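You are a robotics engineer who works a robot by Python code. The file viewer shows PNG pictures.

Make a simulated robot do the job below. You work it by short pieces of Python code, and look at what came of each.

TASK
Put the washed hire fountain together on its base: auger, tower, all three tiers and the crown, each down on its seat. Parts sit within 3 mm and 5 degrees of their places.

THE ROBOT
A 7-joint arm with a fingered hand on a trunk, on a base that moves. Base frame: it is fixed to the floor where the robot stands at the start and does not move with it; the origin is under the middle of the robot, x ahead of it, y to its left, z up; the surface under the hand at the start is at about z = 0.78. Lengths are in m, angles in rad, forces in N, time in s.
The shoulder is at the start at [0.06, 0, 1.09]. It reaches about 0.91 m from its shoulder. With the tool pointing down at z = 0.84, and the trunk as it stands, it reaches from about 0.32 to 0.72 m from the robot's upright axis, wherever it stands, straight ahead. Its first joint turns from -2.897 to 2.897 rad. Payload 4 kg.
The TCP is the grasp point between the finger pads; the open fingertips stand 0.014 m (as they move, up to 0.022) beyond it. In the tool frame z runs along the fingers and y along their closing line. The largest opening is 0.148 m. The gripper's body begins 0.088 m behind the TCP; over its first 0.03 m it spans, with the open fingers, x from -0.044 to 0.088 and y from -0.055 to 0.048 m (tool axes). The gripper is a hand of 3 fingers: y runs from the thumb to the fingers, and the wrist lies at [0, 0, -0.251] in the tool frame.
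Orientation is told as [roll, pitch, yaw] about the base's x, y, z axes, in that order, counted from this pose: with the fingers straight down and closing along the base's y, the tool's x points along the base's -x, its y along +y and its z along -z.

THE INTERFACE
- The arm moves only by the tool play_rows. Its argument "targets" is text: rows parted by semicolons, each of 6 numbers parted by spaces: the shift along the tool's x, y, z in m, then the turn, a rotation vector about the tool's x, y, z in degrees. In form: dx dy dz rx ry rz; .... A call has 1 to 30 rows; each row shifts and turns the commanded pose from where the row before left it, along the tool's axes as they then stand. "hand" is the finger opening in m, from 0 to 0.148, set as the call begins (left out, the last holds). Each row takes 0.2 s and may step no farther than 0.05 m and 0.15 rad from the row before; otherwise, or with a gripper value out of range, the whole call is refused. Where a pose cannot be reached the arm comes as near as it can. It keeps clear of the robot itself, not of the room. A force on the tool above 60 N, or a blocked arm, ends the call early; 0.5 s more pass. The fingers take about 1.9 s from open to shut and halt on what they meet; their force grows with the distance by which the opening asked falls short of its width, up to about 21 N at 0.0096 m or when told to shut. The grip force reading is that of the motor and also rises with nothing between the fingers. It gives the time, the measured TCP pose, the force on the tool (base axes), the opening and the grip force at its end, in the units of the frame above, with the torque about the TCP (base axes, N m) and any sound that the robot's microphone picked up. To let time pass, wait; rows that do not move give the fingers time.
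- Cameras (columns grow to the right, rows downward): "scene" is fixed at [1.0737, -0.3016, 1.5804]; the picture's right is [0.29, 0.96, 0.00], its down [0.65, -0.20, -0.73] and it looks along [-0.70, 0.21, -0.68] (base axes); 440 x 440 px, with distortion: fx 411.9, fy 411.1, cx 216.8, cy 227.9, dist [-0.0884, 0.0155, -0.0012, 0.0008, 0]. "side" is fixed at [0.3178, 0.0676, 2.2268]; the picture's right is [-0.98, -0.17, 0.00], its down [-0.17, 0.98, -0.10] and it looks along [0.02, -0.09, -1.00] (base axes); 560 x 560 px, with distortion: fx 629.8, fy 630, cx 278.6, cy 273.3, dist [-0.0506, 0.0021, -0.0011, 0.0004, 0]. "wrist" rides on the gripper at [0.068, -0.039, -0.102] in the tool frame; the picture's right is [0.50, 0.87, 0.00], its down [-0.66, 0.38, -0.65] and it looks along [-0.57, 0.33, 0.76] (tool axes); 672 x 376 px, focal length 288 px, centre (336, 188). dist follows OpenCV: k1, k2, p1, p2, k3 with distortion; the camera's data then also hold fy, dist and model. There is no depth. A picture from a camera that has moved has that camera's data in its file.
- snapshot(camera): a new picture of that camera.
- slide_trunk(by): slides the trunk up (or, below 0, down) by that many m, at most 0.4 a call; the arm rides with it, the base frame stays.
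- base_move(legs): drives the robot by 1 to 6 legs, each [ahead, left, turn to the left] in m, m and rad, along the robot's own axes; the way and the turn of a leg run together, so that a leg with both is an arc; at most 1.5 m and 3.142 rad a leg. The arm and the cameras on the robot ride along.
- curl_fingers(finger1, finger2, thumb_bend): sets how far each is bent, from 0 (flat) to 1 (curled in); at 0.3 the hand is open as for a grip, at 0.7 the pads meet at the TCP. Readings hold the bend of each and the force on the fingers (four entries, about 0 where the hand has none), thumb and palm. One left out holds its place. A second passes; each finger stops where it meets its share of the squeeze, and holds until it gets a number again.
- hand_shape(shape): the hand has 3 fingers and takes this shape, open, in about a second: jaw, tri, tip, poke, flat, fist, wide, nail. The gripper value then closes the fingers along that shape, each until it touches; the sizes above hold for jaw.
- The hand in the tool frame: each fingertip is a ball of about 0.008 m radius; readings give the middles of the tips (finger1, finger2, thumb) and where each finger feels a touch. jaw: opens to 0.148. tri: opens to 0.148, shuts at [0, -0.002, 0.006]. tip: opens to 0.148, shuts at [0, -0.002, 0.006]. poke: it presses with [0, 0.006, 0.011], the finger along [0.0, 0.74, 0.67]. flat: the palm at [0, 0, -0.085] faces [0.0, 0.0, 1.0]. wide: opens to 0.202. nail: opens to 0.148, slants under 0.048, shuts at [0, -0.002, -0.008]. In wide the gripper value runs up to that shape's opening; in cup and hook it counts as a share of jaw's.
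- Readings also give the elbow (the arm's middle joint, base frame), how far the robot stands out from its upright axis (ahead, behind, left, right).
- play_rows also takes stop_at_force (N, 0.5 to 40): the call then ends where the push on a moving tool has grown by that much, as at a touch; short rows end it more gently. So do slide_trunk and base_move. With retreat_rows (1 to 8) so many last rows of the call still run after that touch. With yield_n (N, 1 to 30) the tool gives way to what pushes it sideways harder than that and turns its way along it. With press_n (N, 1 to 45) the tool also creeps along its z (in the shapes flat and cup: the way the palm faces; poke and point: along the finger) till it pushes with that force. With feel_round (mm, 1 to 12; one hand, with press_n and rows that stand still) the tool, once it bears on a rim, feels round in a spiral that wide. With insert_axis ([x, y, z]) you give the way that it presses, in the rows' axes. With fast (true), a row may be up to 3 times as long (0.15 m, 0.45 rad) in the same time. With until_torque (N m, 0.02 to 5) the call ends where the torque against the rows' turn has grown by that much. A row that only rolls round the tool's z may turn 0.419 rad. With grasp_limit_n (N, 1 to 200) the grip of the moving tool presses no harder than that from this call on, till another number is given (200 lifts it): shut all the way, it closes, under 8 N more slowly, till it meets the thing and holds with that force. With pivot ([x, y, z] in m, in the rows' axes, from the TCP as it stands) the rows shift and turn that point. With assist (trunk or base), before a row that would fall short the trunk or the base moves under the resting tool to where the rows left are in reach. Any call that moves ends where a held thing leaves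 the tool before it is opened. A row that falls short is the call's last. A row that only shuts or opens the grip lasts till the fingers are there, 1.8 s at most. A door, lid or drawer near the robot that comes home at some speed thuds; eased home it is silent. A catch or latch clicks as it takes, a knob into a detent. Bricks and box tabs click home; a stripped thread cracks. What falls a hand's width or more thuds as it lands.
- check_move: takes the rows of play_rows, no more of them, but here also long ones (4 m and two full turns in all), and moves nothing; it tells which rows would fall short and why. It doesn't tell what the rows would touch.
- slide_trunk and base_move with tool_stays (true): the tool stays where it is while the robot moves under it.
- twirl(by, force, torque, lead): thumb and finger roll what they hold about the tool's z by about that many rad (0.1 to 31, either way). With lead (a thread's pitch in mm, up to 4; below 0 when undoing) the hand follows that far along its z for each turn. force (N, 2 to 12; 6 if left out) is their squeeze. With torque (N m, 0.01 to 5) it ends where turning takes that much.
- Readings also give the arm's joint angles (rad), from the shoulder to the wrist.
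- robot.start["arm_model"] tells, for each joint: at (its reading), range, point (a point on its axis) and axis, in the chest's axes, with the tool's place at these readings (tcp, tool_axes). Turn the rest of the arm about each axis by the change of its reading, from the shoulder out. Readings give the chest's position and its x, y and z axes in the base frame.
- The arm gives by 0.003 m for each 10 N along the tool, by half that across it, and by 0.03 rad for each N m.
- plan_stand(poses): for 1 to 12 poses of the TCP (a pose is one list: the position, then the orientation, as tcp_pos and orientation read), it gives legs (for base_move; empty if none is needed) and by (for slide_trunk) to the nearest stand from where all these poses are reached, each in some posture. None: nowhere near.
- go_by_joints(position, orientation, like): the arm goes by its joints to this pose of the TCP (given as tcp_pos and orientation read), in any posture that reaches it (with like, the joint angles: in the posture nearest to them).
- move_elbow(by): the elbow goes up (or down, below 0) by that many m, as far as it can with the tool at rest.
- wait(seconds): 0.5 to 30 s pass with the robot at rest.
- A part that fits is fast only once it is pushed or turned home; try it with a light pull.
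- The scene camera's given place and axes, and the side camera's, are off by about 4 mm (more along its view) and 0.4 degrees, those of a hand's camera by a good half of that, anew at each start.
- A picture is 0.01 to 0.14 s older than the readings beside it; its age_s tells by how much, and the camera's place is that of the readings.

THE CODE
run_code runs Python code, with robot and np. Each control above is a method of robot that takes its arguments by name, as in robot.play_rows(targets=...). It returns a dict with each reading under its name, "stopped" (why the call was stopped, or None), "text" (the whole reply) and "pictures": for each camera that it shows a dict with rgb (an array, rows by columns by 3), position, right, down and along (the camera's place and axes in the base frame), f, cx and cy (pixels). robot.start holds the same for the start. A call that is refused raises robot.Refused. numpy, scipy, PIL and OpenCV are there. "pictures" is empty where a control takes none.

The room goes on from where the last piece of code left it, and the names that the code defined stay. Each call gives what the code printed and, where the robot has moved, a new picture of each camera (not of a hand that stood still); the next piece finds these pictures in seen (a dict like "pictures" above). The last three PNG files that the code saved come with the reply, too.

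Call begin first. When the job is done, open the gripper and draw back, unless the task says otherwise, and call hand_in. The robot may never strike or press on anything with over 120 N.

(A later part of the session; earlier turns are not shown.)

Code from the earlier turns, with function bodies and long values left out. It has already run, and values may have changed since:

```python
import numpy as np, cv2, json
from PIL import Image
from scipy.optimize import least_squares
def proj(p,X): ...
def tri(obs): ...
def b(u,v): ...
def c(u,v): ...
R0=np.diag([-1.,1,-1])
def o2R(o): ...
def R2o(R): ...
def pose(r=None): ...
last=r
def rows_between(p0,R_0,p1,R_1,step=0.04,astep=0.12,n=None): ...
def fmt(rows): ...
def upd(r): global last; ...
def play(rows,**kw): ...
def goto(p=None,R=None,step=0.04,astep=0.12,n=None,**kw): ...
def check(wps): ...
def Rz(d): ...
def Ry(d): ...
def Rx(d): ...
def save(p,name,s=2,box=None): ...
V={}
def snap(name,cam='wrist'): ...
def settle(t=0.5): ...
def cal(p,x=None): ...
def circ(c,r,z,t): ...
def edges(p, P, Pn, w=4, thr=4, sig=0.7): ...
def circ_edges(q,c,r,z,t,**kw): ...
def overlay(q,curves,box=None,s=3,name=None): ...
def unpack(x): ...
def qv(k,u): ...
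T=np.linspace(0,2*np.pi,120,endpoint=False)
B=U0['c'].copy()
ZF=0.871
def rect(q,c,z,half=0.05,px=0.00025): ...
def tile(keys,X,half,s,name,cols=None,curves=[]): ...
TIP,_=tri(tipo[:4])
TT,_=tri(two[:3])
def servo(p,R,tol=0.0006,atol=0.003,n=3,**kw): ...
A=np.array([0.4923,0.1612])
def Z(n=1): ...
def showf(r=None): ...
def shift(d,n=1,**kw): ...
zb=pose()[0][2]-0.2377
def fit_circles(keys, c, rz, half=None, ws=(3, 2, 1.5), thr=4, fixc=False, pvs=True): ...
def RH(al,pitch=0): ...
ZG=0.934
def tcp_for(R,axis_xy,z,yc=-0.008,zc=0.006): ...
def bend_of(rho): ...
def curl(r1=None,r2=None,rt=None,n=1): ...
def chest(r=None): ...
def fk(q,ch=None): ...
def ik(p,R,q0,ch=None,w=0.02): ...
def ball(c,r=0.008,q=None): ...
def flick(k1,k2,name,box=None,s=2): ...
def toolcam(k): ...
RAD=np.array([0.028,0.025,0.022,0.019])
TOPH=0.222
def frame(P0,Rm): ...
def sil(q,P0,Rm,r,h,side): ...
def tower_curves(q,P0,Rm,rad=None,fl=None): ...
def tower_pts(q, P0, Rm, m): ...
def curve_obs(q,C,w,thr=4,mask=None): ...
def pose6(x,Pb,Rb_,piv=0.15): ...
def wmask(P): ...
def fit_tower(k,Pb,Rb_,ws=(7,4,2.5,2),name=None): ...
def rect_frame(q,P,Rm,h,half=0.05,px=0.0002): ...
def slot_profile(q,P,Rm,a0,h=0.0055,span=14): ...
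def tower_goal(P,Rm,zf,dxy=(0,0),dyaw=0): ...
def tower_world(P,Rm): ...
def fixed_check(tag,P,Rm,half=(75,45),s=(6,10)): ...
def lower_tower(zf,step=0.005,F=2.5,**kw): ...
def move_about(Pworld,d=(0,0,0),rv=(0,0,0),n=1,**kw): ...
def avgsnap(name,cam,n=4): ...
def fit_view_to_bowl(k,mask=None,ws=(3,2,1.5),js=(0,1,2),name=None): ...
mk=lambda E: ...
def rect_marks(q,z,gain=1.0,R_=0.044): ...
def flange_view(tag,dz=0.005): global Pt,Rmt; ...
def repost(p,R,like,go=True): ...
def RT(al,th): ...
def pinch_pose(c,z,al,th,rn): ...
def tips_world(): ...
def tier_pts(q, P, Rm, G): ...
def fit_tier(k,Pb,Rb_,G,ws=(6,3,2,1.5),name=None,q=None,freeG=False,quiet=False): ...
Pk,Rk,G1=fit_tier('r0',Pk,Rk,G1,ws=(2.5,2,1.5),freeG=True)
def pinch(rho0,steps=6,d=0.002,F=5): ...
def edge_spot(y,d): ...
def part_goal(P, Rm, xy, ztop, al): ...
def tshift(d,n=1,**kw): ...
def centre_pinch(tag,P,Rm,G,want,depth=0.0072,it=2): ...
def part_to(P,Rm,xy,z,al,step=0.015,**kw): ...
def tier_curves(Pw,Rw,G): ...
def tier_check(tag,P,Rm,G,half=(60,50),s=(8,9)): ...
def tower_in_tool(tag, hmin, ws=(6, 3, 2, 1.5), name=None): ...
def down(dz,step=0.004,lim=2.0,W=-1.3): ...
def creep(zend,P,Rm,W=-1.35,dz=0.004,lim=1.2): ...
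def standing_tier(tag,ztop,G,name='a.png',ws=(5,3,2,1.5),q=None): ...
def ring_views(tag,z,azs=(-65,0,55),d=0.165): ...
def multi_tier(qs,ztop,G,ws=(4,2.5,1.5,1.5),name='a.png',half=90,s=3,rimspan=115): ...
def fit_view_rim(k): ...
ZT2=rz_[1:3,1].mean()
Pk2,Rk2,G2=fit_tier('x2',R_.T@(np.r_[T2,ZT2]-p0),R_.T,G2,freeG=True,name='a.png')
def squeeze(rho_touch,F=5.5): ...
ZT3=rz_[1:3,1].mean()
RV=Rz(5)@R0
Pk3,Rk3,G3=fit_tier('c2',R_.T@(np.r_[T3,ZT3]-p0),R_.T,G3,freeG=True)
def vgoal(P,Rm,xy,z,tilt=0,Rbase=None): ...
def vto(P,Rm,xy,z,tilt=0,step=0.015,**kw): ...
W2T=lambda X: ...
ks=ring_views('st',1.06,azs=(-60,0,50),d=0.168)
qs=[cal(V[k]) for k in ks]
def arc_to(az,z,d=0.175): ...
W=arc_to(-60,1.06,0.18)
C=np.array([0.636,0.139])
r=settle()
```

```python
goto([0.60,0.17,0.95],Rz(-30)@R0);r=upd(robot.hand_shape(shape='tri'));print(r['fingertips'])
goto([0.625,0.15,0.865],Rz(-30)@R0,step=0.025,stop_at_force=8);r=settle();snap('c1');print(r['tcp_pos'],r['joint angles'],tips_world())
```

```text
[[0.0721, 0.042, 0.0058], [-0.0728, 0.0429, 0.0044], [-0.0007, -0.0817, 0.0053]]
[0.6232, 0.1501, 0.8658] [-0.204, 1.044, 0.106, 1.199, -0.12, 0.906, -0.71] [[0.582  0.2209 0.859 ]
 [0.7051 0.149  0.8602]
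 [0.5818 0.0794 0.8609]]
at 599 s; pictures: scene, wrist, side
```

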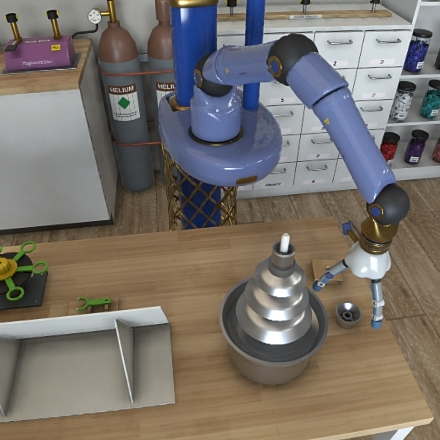

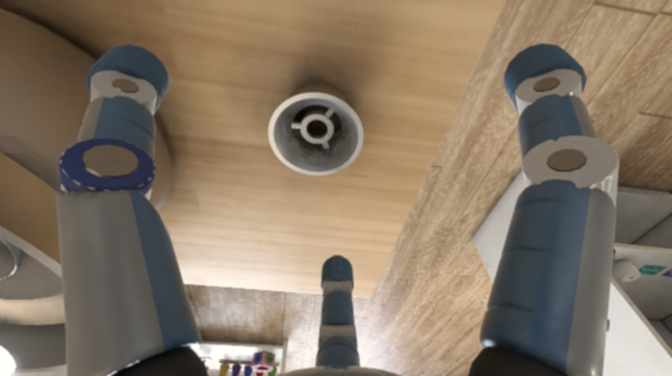

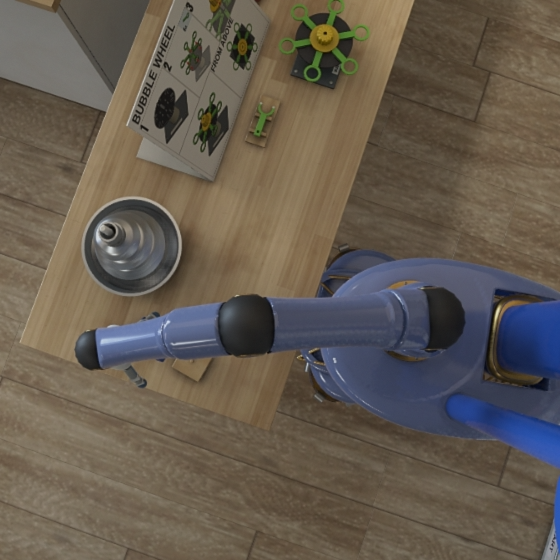

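```python
goto([0.625,0.18,0.875],Rz(-30)@R0,step=0.025)
goto([0.63,0.18,0.875],Rz(-120)@R0,step=0.025)
goto([0.632,0.165,0.865],Rz(-120)@R0,step=0.025);r=settle();snap('c2');print(r['tcp_pos'],r['joint angles'],tips_world())
goto([0.62,0.28,0.865],Rz(-120)@R0,step=0.025)
goto([0.61,0.28,0.815],Rz(-135)@R0,step=0.02,stop_at_force=8);r=settle();snap('c3');print(r['tcp_pos'],r['joint angles'],tips_world())
tile(['c1','c2','c3'],np.r_[C,0.80],65,4,'a.png')
```

```text
[0.6315, 0.1654, 0.8637] [-0.414, 1.096, -0.248, 1.115, 0.264, 0.963, 0.67] [[0.7021 0.2069 0.8568]
 [0.6307 0.0835 0.8586]
 [0.5607 0.2065 0.8584]]
[0.6106, 0.2819, 0.8143] [-0.593, 1.278, -0.278, 0.909, 0.319, 0.986, 1.119] [[0.6896 0.3036 0.8082]
 [0.5886 0.203  0.8085]
 [0.553  0.3401 0.8089]]
at 609 s; pictures: scene, wrist, side, a.png
```

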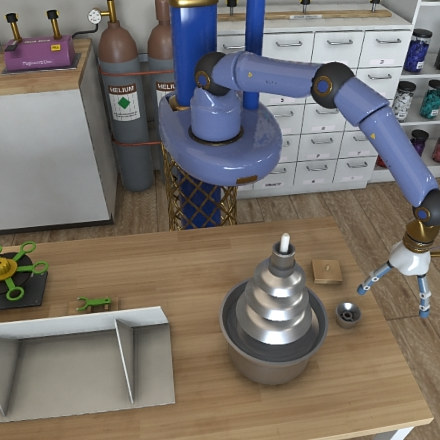

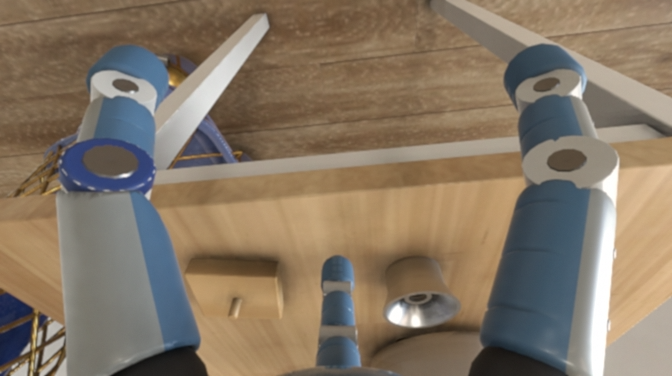

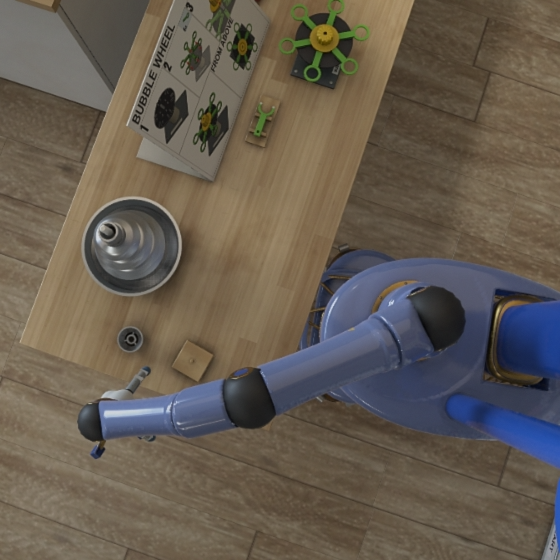

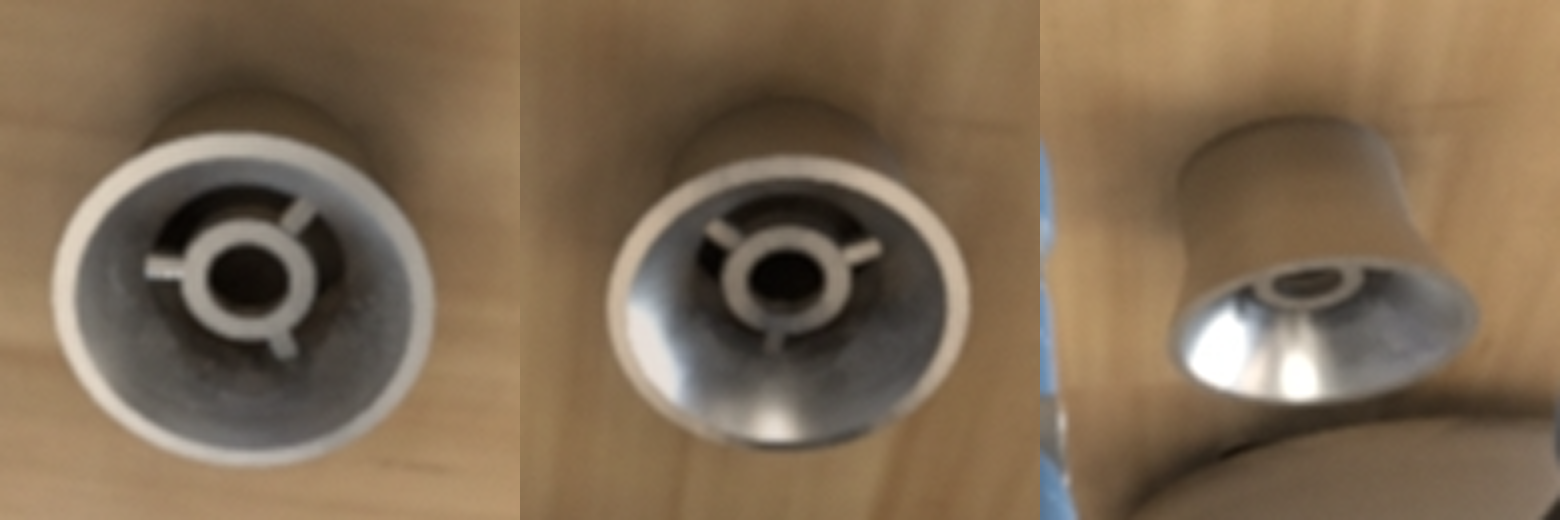

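```python
pick=tile(['c1','c2','c3'],np.r_[C,0.80],65,4,'a.png')
a=pick(248,280);b=pick(787,277);c=pick(1308,281)
print(tri([a,b,c]))
```

```text
(array([0.6368, 0.1374, 0.8032]), [array([ 0.6, -0.5]), array([-0.1,  0.8]), array([ 0.4, -0.2])])
at 609 s; pictures: a.png
```

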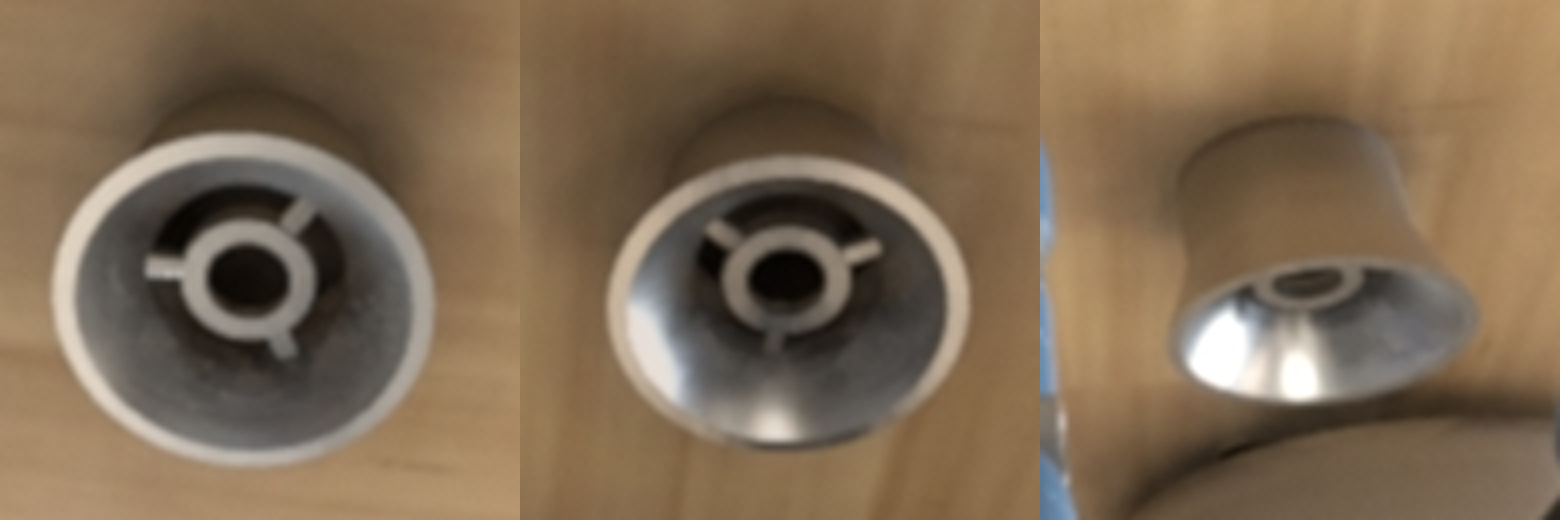

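```python
C=np.array([0.6368,0.1374])
rz=[(0.0285,0.8115),(0.0255,0.8115),(0.0105,0.8035),(0.0066,0.8035)]
C,rzc,Qs=fit_circles(['c0','c1','c2','c3'],C,rz,ws=(2,1.5,1.2,1.0),thr=4)
cv=[circ(C,r_,z_,T[::3]) for r_,z_ in rzc]+[circ(C,0.0228,0.779,T[::3]),circ(C,0.0228,0.799,T[::3])]
tile(Qs[1:],np.r_[C,0.80],60,5,'a.png',curves=cv)
```

```text
c [0.6366 0.1366] rz [[0.0278, 0.8105], [0.0256, 0.8134], [0.0107, 0.8029], [0.0066, 0.8029]] med 0.17
at 609 s; pictures: a.png
```

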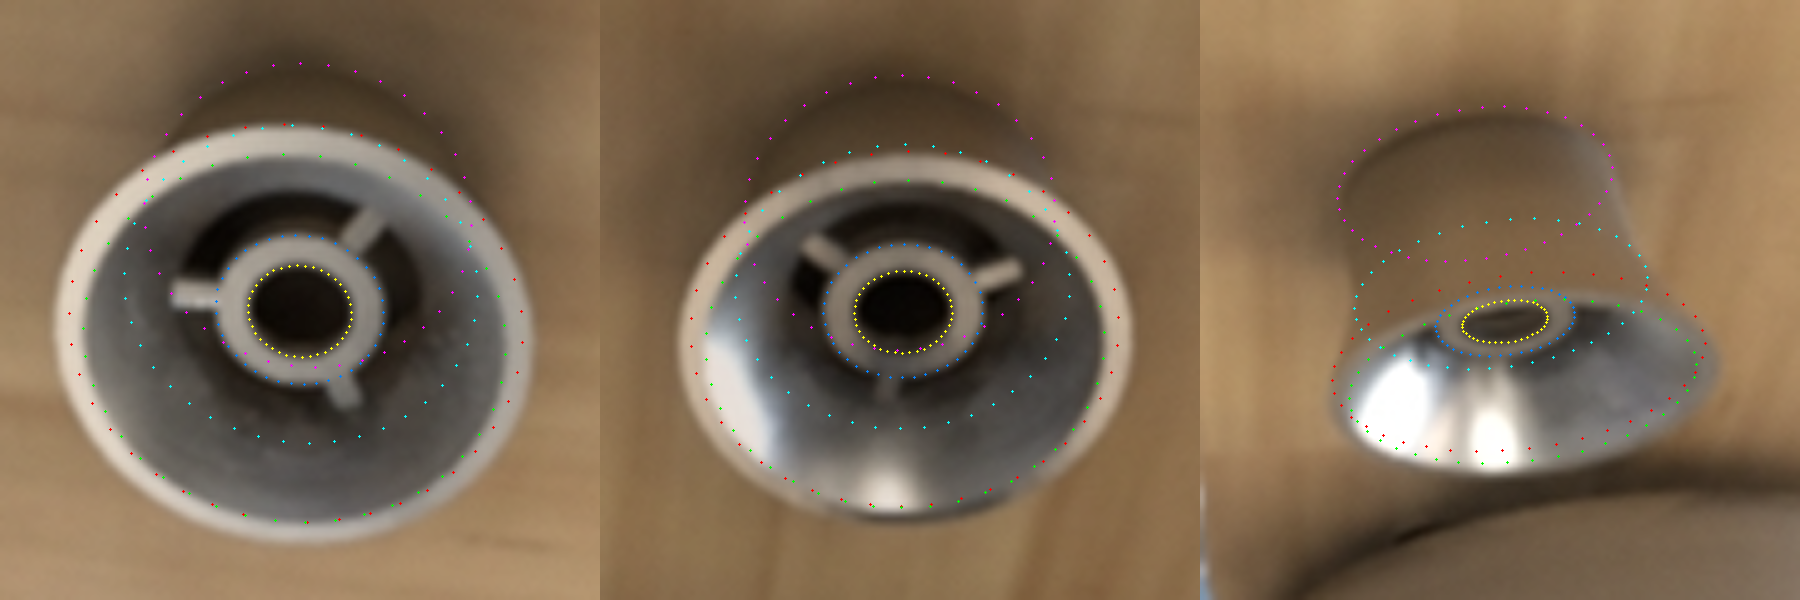

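```python
rz=[(0.029,0.8134),(0.0256,0.8134),(0.0107,0.8029),(0.0066,0.8029)]
C,rzc,Qs=fit_circles(['c0','c1','c2','c3'],C,rz,ws=(1.5,1.2,1.0),thr=4)
cv=[circ(C,r_,z_,T[::3]) for r_,z_ in rzc]+[circ(C,0.0222,0.780,T[::3]),circ(C,0.0222,0.797,T[::3])]
Q2=[]
for q in Qs:
    q=dict(q);q['rgb']=np.clip((q['rgb'].astype(float)/255)**0.7*400-70,0,255).astype(np.uint8);Q2.append(q)
tile(Q2[1:],np.r_[C,0.80],60,5,'a.png',curves=cv)
tile(Q2[1:],np.r_[C,0.80],60,5,'b.png')
```

```text
c [0.6366 0.1366] rz [[0.029, 0.8138], [0.0256, 0.8141], [0.0108, 0.8029], [0.0066, 0.8029]] med 0.15
at 609 s; pictures: a.png, b.png
```

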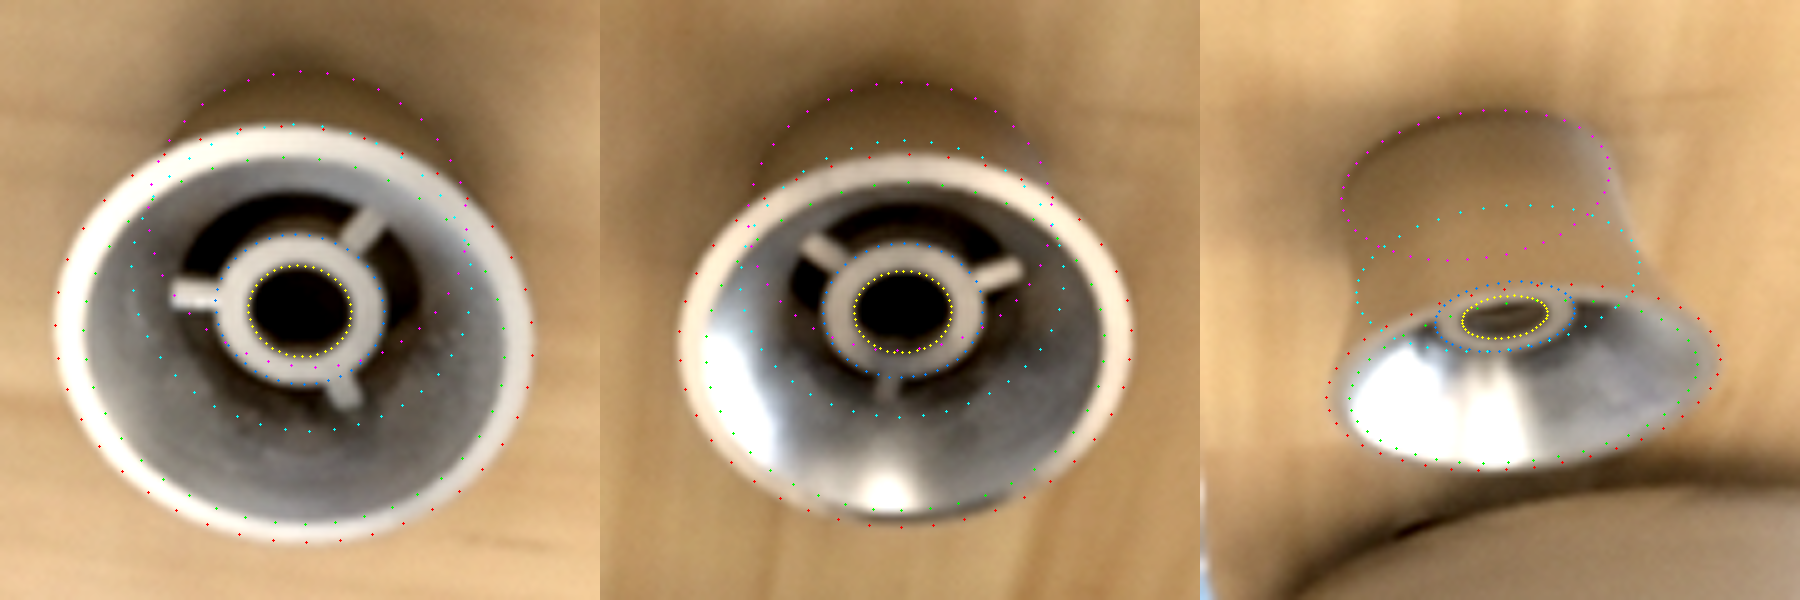

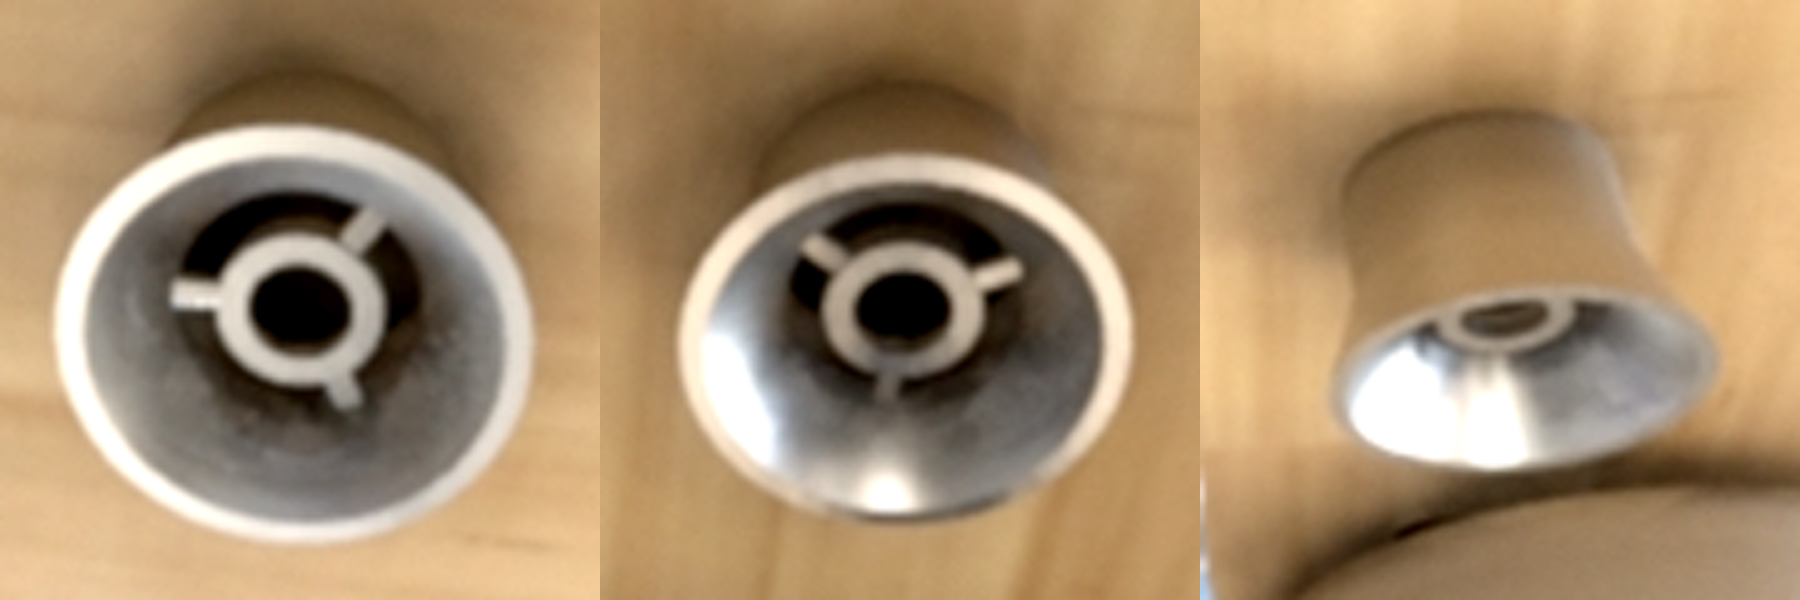

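```python
print(list(V.keys()))
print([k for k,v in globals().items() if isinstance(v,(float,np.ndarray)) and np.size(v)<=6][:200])
S=robot.start['pictures']
im=np.hstack([cv2.resize(S['scene']['rgb'][150:400,180:430],None,fx=3.6,fy=3.6,interpolation=cv2.INTER_CUBIC),cv2.resize(S['side']['rgb'][180:430,40:290],None,fx=3.6,fy=3.6,interpolation=cv2.INTER_CUBIC)])
Image.fromarray(im).save('a.png')
```

```text
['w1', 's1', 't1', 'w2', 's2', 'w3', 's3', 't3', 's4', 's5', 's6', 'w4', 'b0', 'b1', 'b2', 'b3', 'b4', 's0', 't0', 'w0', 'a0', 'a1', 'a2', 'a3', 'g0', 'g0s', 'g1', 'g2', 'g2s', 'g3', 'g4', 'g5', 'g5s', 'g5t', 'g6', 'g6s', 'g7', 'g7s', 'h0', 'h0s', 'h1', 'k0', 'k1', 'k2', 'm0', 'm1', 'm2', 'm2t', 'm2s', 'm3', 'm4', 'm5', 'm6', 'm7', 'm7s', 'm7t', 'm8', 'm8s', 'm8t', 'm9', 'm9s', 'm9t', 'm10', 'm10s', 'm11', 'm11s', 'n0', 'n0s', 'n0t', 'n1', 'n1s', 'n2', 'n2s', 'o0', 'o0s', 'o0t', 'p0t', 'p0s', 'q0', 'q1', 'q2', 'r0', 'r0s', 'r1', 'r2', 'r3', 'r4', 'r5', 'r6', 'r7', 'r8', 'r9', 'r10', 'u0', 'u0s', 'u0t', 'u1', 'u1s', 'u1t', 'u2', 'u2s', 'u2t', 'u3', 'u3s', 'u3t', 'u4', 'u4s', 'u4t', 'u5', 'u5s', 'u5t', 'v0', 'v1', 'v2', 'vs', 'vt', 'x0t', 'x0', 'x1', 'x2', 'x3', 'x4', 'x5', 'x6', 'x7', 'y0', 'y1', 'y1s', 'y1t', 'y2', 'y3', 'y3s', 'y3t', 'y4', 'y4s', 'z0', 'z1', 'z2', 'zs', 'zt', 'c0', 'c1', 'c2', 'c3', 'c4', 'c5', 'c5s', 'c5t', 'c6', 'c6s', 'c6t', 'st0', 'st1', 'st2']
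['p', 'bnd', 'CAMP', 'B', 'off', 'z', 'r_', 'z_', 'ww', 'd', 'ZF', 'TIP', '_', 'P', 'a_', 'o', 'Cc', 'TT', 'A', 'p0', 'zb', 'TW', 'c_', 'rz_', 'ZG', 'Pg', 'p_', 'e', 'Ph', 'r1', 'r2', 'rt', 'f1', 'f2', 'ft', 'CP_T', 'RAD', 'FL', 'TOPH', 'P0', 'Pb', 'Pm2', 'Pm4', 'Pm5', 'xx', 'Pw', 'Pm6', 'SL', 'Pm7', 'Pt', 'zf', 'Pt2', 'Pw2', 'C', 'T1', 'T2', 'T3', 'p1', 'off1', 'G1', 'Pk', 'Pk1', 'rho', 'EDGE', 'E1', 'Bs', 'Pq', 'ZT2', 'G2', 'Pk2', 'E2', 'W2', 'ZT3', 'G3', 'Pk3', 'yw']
at 609 s; pictures: a.png
```

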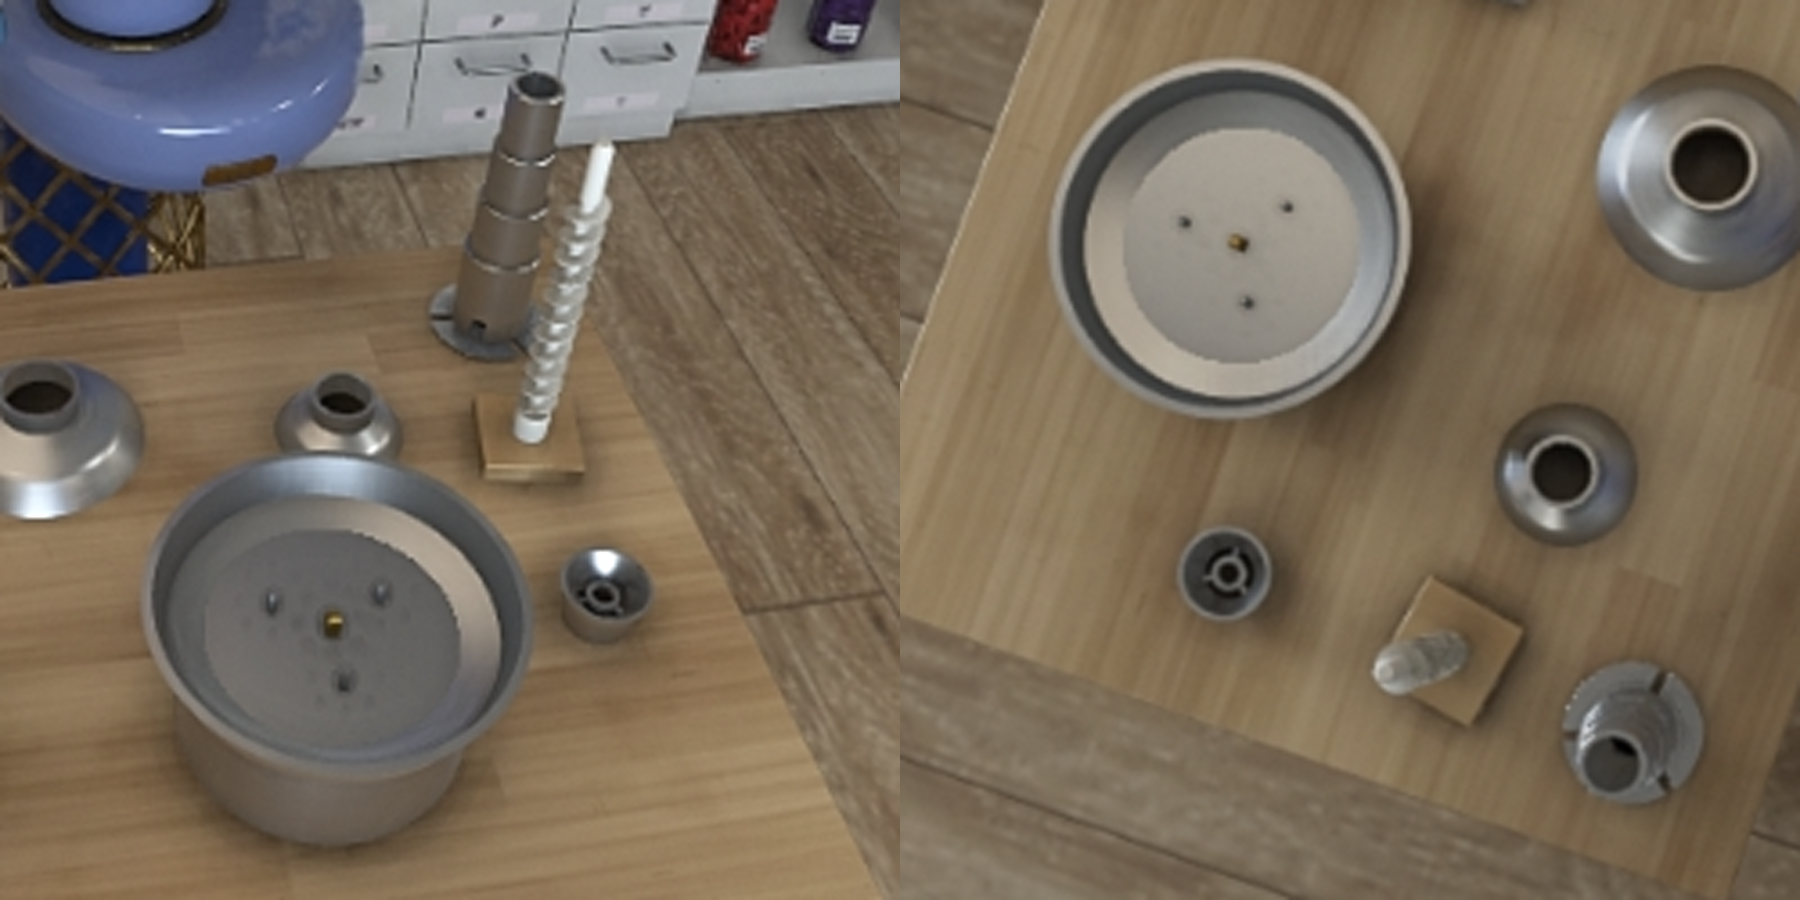

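```python
print('TIP',TIP,'ZF',ZF,'ZG',ZG,'zb',zb,'TOPH',TOPH,'A',A,'TT',TT,'ZT2',ZT2,'ZT3',ZT3,'RAD',RAD, 'G1',G1,'G2',G2)
for k in ['g5','g6','g7','h0','h1','k0','k1','k2']: print(k,V[k]['tcp'])
cv=[circ(B,0.0095,0.870,T[::6]),circ(B,0.0095,0.880,T[::6])]
tile(['h0','h1','k0','k1','k2','g7s'],np.r_[B,0.885],45,6,'a.png',cols=3,curves=cv)
```

```text
TIP [0.4921 0.1613 1.0497] ZF 0.871 ZG 0.934 zb 0.8697999999999999 TOPH 0.222 A [0.4923 0.1612] TT [0.37   0.1917 0.9998] ZT2 0.8218433522803361 ZT3 0.8189658674877635 RAD [0.028 0.025 0.022 0.019] G1 [0.0746 0.0289 0.0253 0.0502 0.0197] G2 [0.0593 0.026  0.0223 0.0443 0.0196]
g5 [ 0.6519 -0.0623  1.1319]
g6 [ 0.6526 -0.0612  1.1075]
g7 [ 0.6519 -0.0609  1.1059]
h0 [ 0.6222 -0.062   1.176 ]
h1 [ 0.5917 -0.0299  1.179 ]
k0 [0.4119 0.0407 0.9009]
k1 [0.469  0.19   1.0455]
k2 [0.3992 0.2386 1.0444]
at 609 s; pictures: a.png
```

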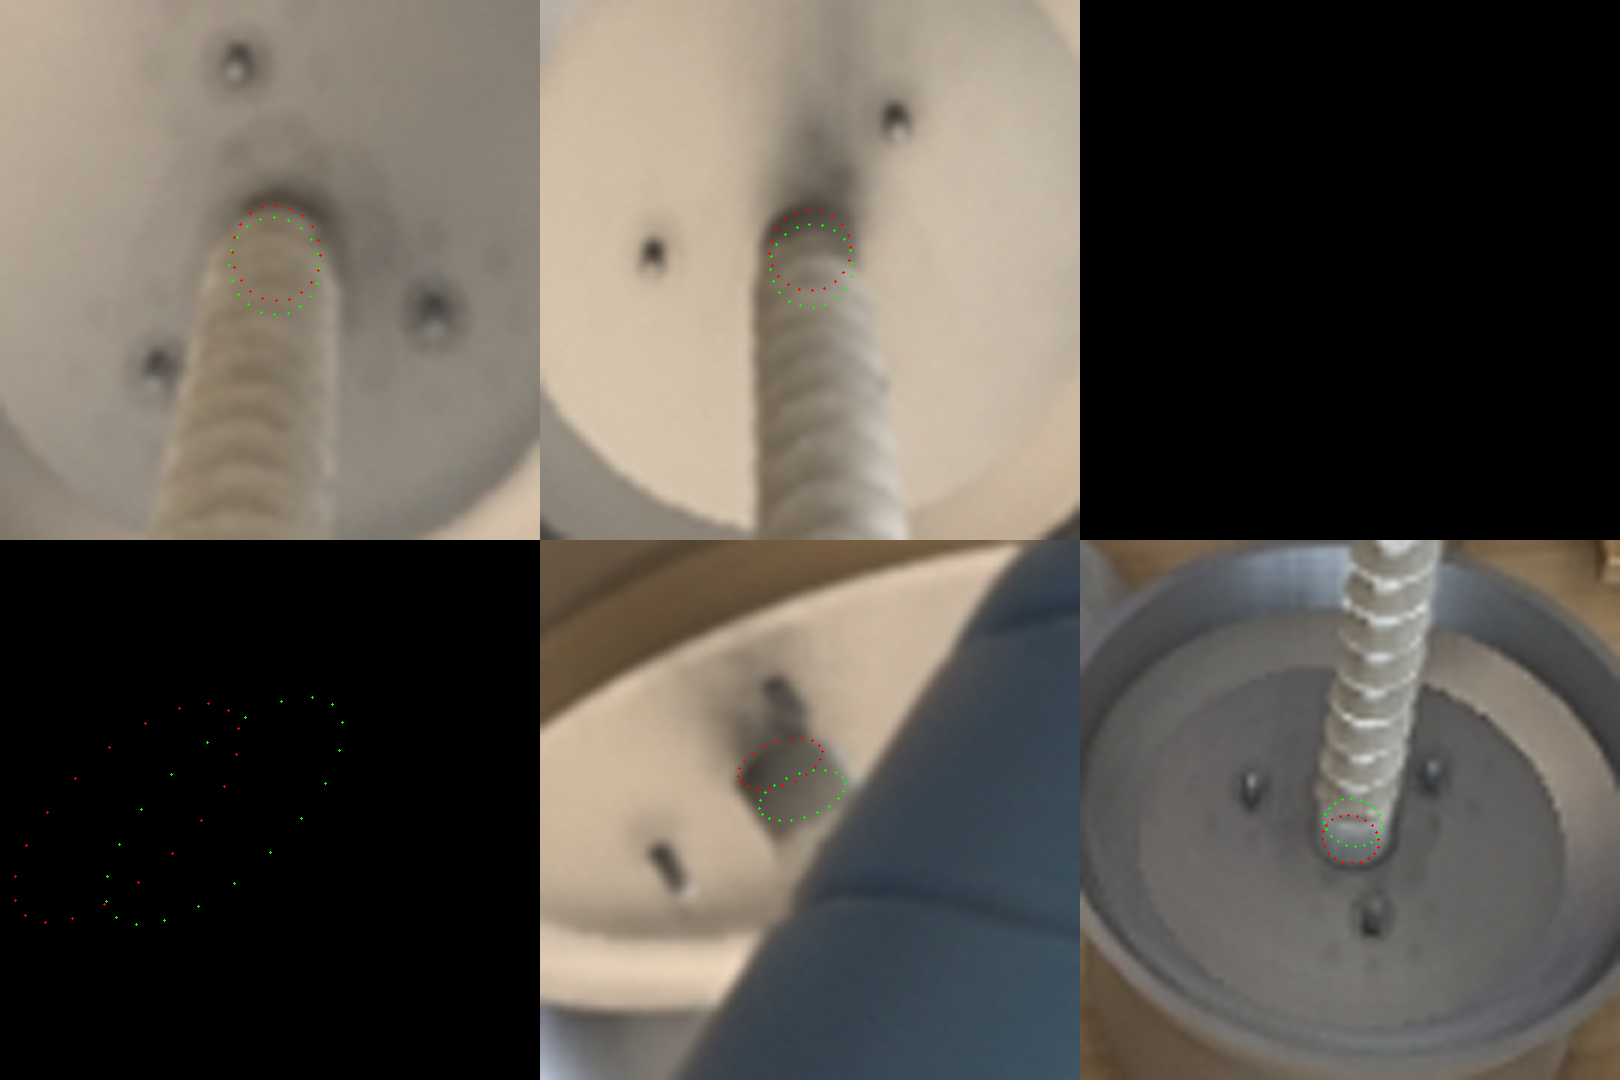

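```python
goto([0.61,0.28,0.875],Rz(-135)@R0,step=0.02)
RC=Rz(-40)@R0
goto([0.625,0.19,0.885],RC,step=0.02)
play(Z(5),hand=0.09)
servo(np.r_[C,0.85],RC);snap('d0');print(last['tcp_pos'],last['joint angles'],tips_world())
C2,rz2,Qs=fit_circles(['c1','c2','d0'],C,rzc,ws=(2,1.2,1.0),thr=4)
tile(['d0'],np.r_[C,0.80],80,5,'a.png',curves=[circ(C,r_,z_,T[::3]) for r_,z_ in rzc])
```

```text
[0.637, 0.1353, 0.8504] [-0.204, 1.101, 0.061, 1.129, -0.07, 0.913, -0.602] [[0.6188 0.186  0.8436]
 [0.6883 0.1258 0.8446]
 [0.6036 0.0945 0.8445]]
c [0.6369 0.1368] rz [[0.0289, 0.8144], [0.0255, 0.8146], [0.0107, 0.8036], [0.0066, 0.8035]] med 0.13
at 620 s; pictures: scene, wrist, side, a.png
```

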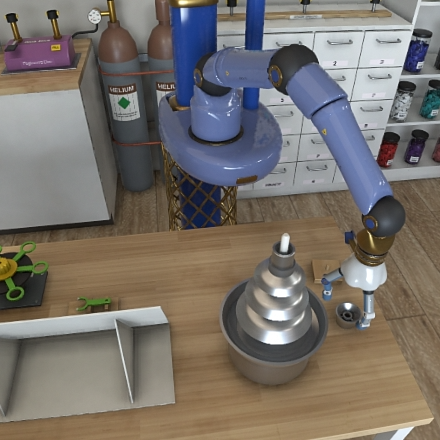

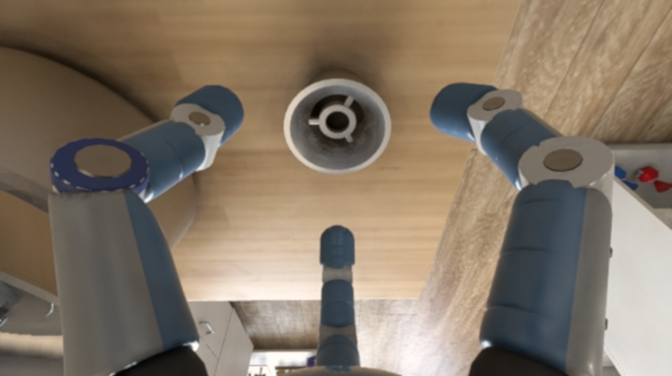

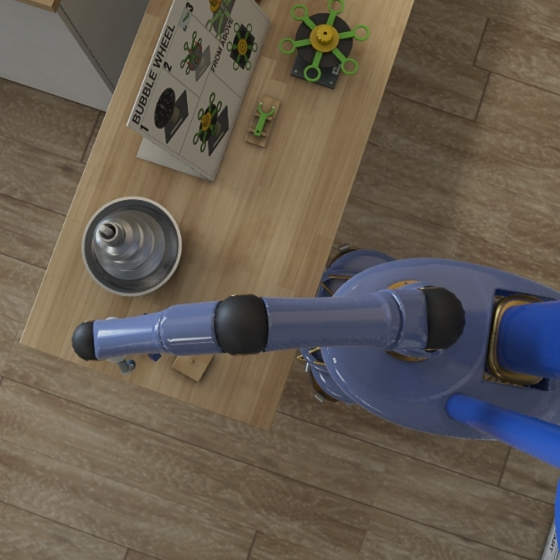

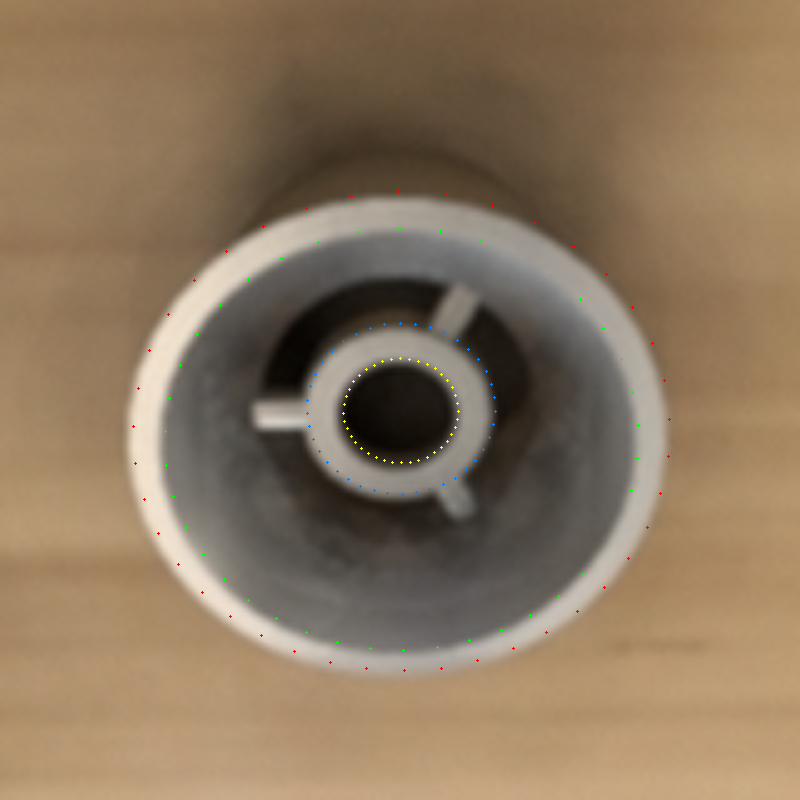

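```python
C=np.array([0.6368,0.1368])
goto(np.r_[C,0.80],RC,step=0.01,stop_at_force=6)
servo(np.r_[C,0.799],RC,n=2);print(last['tcp_pos'],last['mean force'],tips_world())
play(Z(5),hand=0.06);settle();snap('d1');print(last['finger forces'],tips_world())
play(Z(10),hand=0.0,grasp_limit_n=5);r=settle();snap('d2');print(r['text'])
```

```text
[0.6368, 0.1369, 0.7991] [-0.21, 0.06, -0.36] [[0.6188 0.1878 0.7925]
 [0.6881 0.1272 0.7933]
 [0.6032 0.0963 0.7929]]
[0.0, 0.0, 0.0, 0.1, 0.1, 0.0] [[0.6239 0.172  0.7934]
 [0.6731 0.1304 0.7929]
 [0.6117 0.1081 0.7934]]
clock: 630.2
tcp_pos: [0.6367, 0.1369, 0.7993]
orientation: [0.003, 0.0, -0.699]
force: [0.9, 0.0, 0.0]
mean force: [0.13, 0.18, 0.39]
moment: [0.02, 0.0, -0.01]
finger_gap: 0.0394
gripper_force: 4.0
shape: tri
bend: [0.59, 0.58, 0.6]
finger forces: [3.8, 3.2, 0.1, 0.0, 3.4, 0.0]
fingertips: [[0.0254, 0.0152, 0.0064], [-0.0259, 0.0153, 0.006], [-0.0003, -0.0272, 0.0057]]
touch: [[0.0205, 0.0115, 0.0064], [-0.0202, 0.0135, 0.0057], [-0.0017, -0.0206, 0.0061]]
joint angles: [-0.202, 1.206, 0.059, 1.086, -0.073, 0.85, -0.599]
elbow: [0.3781, 0.0639, 1.2388]
trunk travel left (down, up): [-0.585, 0.005]
robot x, y, heading: [-0.0014, -0.0025, 0.001]
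stands out: [0.708, 0.287, 0.307, 0.267]
chest position: [-0.0022, -0.0019, 1.1504]
chest axes: [[1.0, -0.0002, -0.0001], [0.0002, 1.0, -0.0001], [0.0001, 0.0001, 1.0]]
at 630 s; pictures: scene, wrist, side
```

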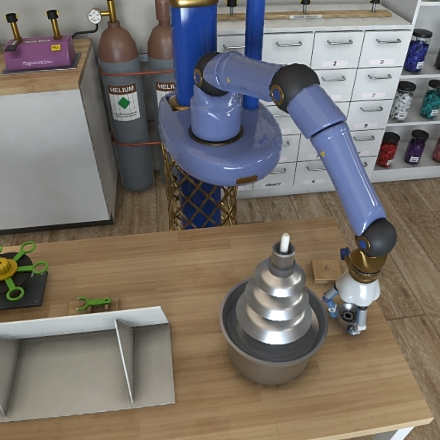

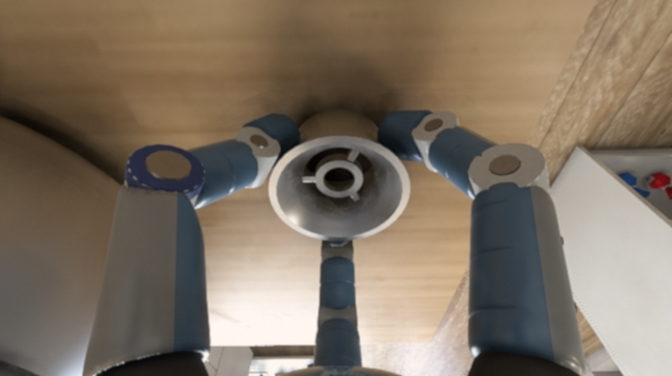

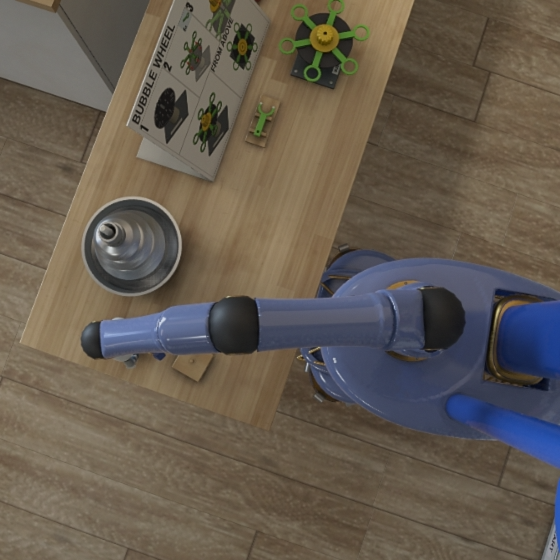

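```python
shift([0,0,0.03],6);r=settle(1.0);snap('d3');print(r['mean force'],r['finger forces'],r['fingertips'],r['finger_gap'])
```

```text
[0.07, -0.09, -0.4] [3.5, 3.3, 0.0, 0.0, 3.3, 0.0] [[0.0254, 0.0152, 0.0064], [-0.0254, 0.0148, 0.0058], [-0.0003, -0.0272, 0.0057]] 0.0398
at 633 s; pictures: scene, wrist, side
```

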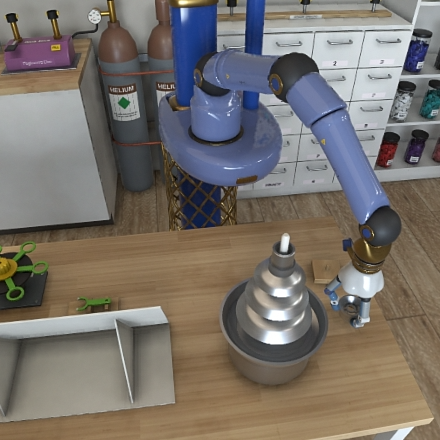

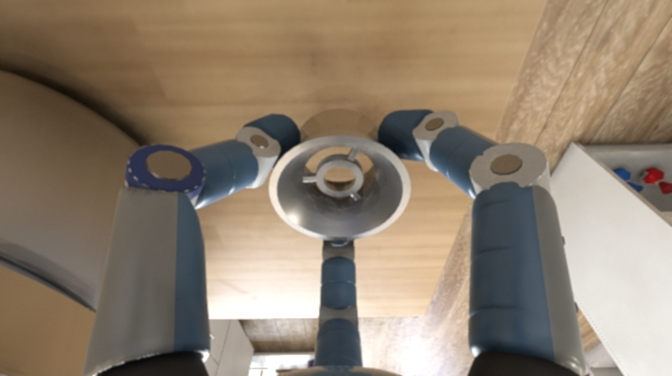

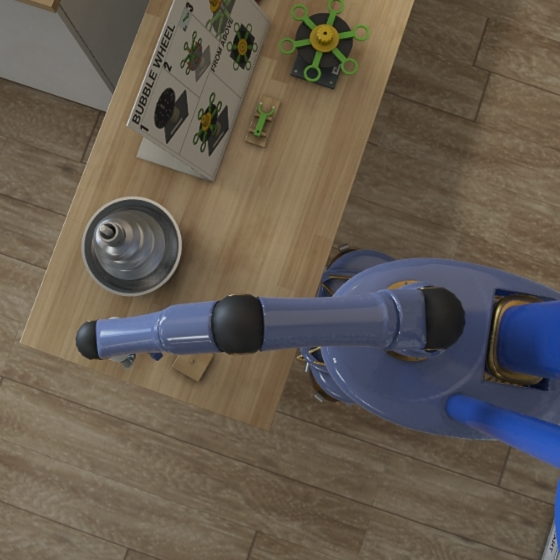

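```python
GC=[(0.029,0.011),(0.0256,0.011),(0.0107,0.0),(0.0066,0.0)]  # circles over hub top
def crown_pts(P,Rm): return [P+circ([0,0],r_,h,np.linspace(0,2*np.pi,90 if r_>0.02 else 45))@Rm.T for r_,h in GC]
def fit_crown(k,Pb,Rb_,ws=(2.5,1.8,1.2),name=None,q=None):
    q=q or toolcam(k);x=np.zeros(5)
    for w in ws:
        O=curve_obs(q,crown_pts(*pose6(x,Pb,Rb_,0)),w,thr=4)
        def res(x): return np.concatenate([(((proj(q,X)-E)*N).sum(1))[ok] for X,(ok,E,N) in zip(crown_pts(*pose6(x,Pb,Rb_,0)),O)])
        s=least_squares(res,x,loss='cauchy',f_scale=max(0.4,w/4),x_scale=0.001);x=s.x
    P,Rm=pose6(x,Pb,Rb_,0);print(k,'hub',P,'axis',Rm[:,2],'med',np.median(np.abs(s.fun)).round(2),len(s.fun))
    if name: overlay(q,crown_pts(P,Rm),box=(240,90,440,270),s=5,name=name)
    return P,Rm
Pc0=np.array([0,0.001,-0.004]);Rc0=np.diag([-1.,1,-1])
for k in ['d1','d2']: fit_crown(k,Pc0,Rc0)
Pc,Rc=fit_crown('d3',Pc0,Rc0,name='a.png')
```

```text
d1 hub [ 0.0003 -0.0007 -0.0034] axis [-0.0009  0.0024 -1.    ] med 0.21 256
d2 hub [-0.0005  0.0007 -0.0033] axis [ 0.0014  0.0022 -1.    ] med 0.19 255
d3 hub [-0.0003  0.0009 -0.0031] axis [-0.002  -0.0064 -1.    ] med 0.26 236
at 633 s; pictures: a.png
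```

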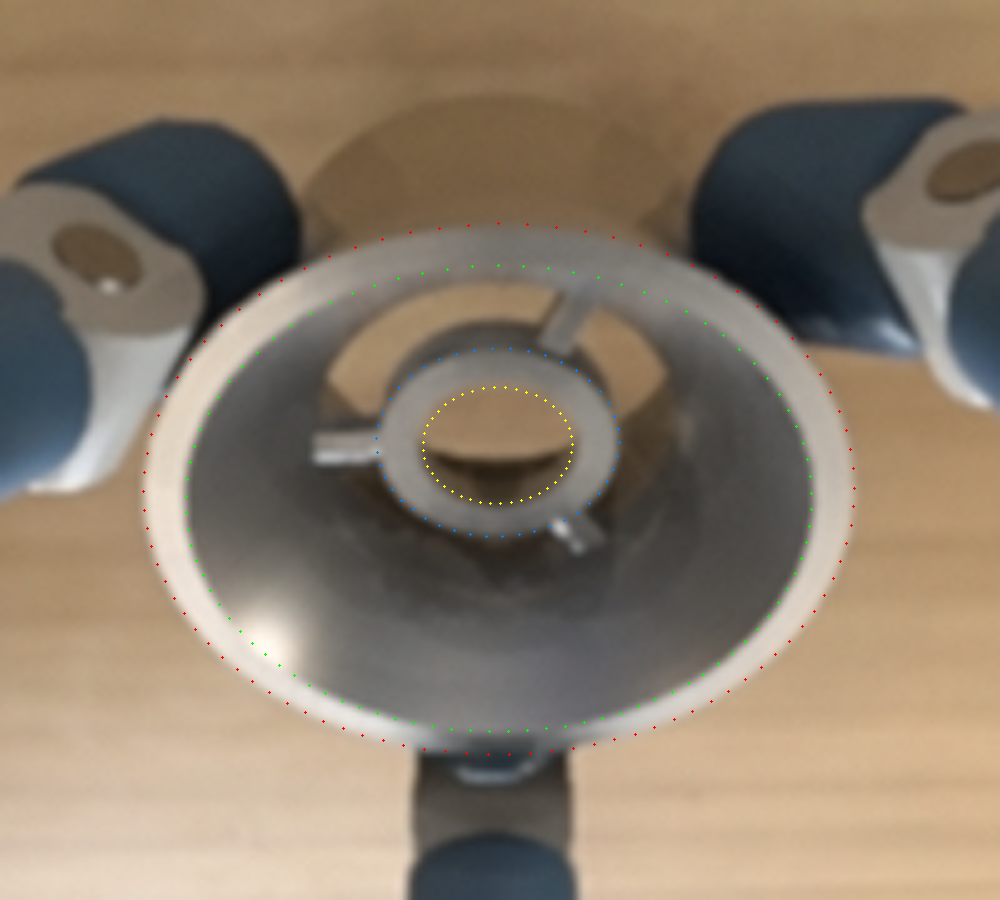

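```python
goto([0.60,0.14,0.90],RC,step=0.015)
goto([0.56,0.11,1.17],RC,step=0.025)
goto([0.56,0.04,1.175],RV,step=0.02,astep=0.08);r=settle();snap('d4');print(r['tcp_pos'],r['joint angles'],r['mean force'],r['finger forces'])
Pc,Rc=fit_crown('d4',Pc,Rc)
cv=[circ(B,0.006,1.122,T[::6]),circ(B,0.0188,1.092,T[::3]),circ(B,0.0145,1.092,T[::3]),circ(B,0.004,1.126,T[::6])]
pick=tile(['r1','r2','d4'],np.r_[B,1.11],55,5,'a.png',curves=cv)
```

```text
[0.5589, 0.0414, 1.1752] [0.038, 0.447, 0.185, 1.276, -0.079, 1.422, -1.522] [0.08, -0.35, -0.71] [3.8, 3.8, 0.0, 0.0, 3.1, 0.0]
d4 hub [-0.0002  0.0005 -0.0037] axis [-0.0003 -0.0073 -1.    ] med 0.26 218
at 640 s; pictures: scene, wrist, side, a.png
```

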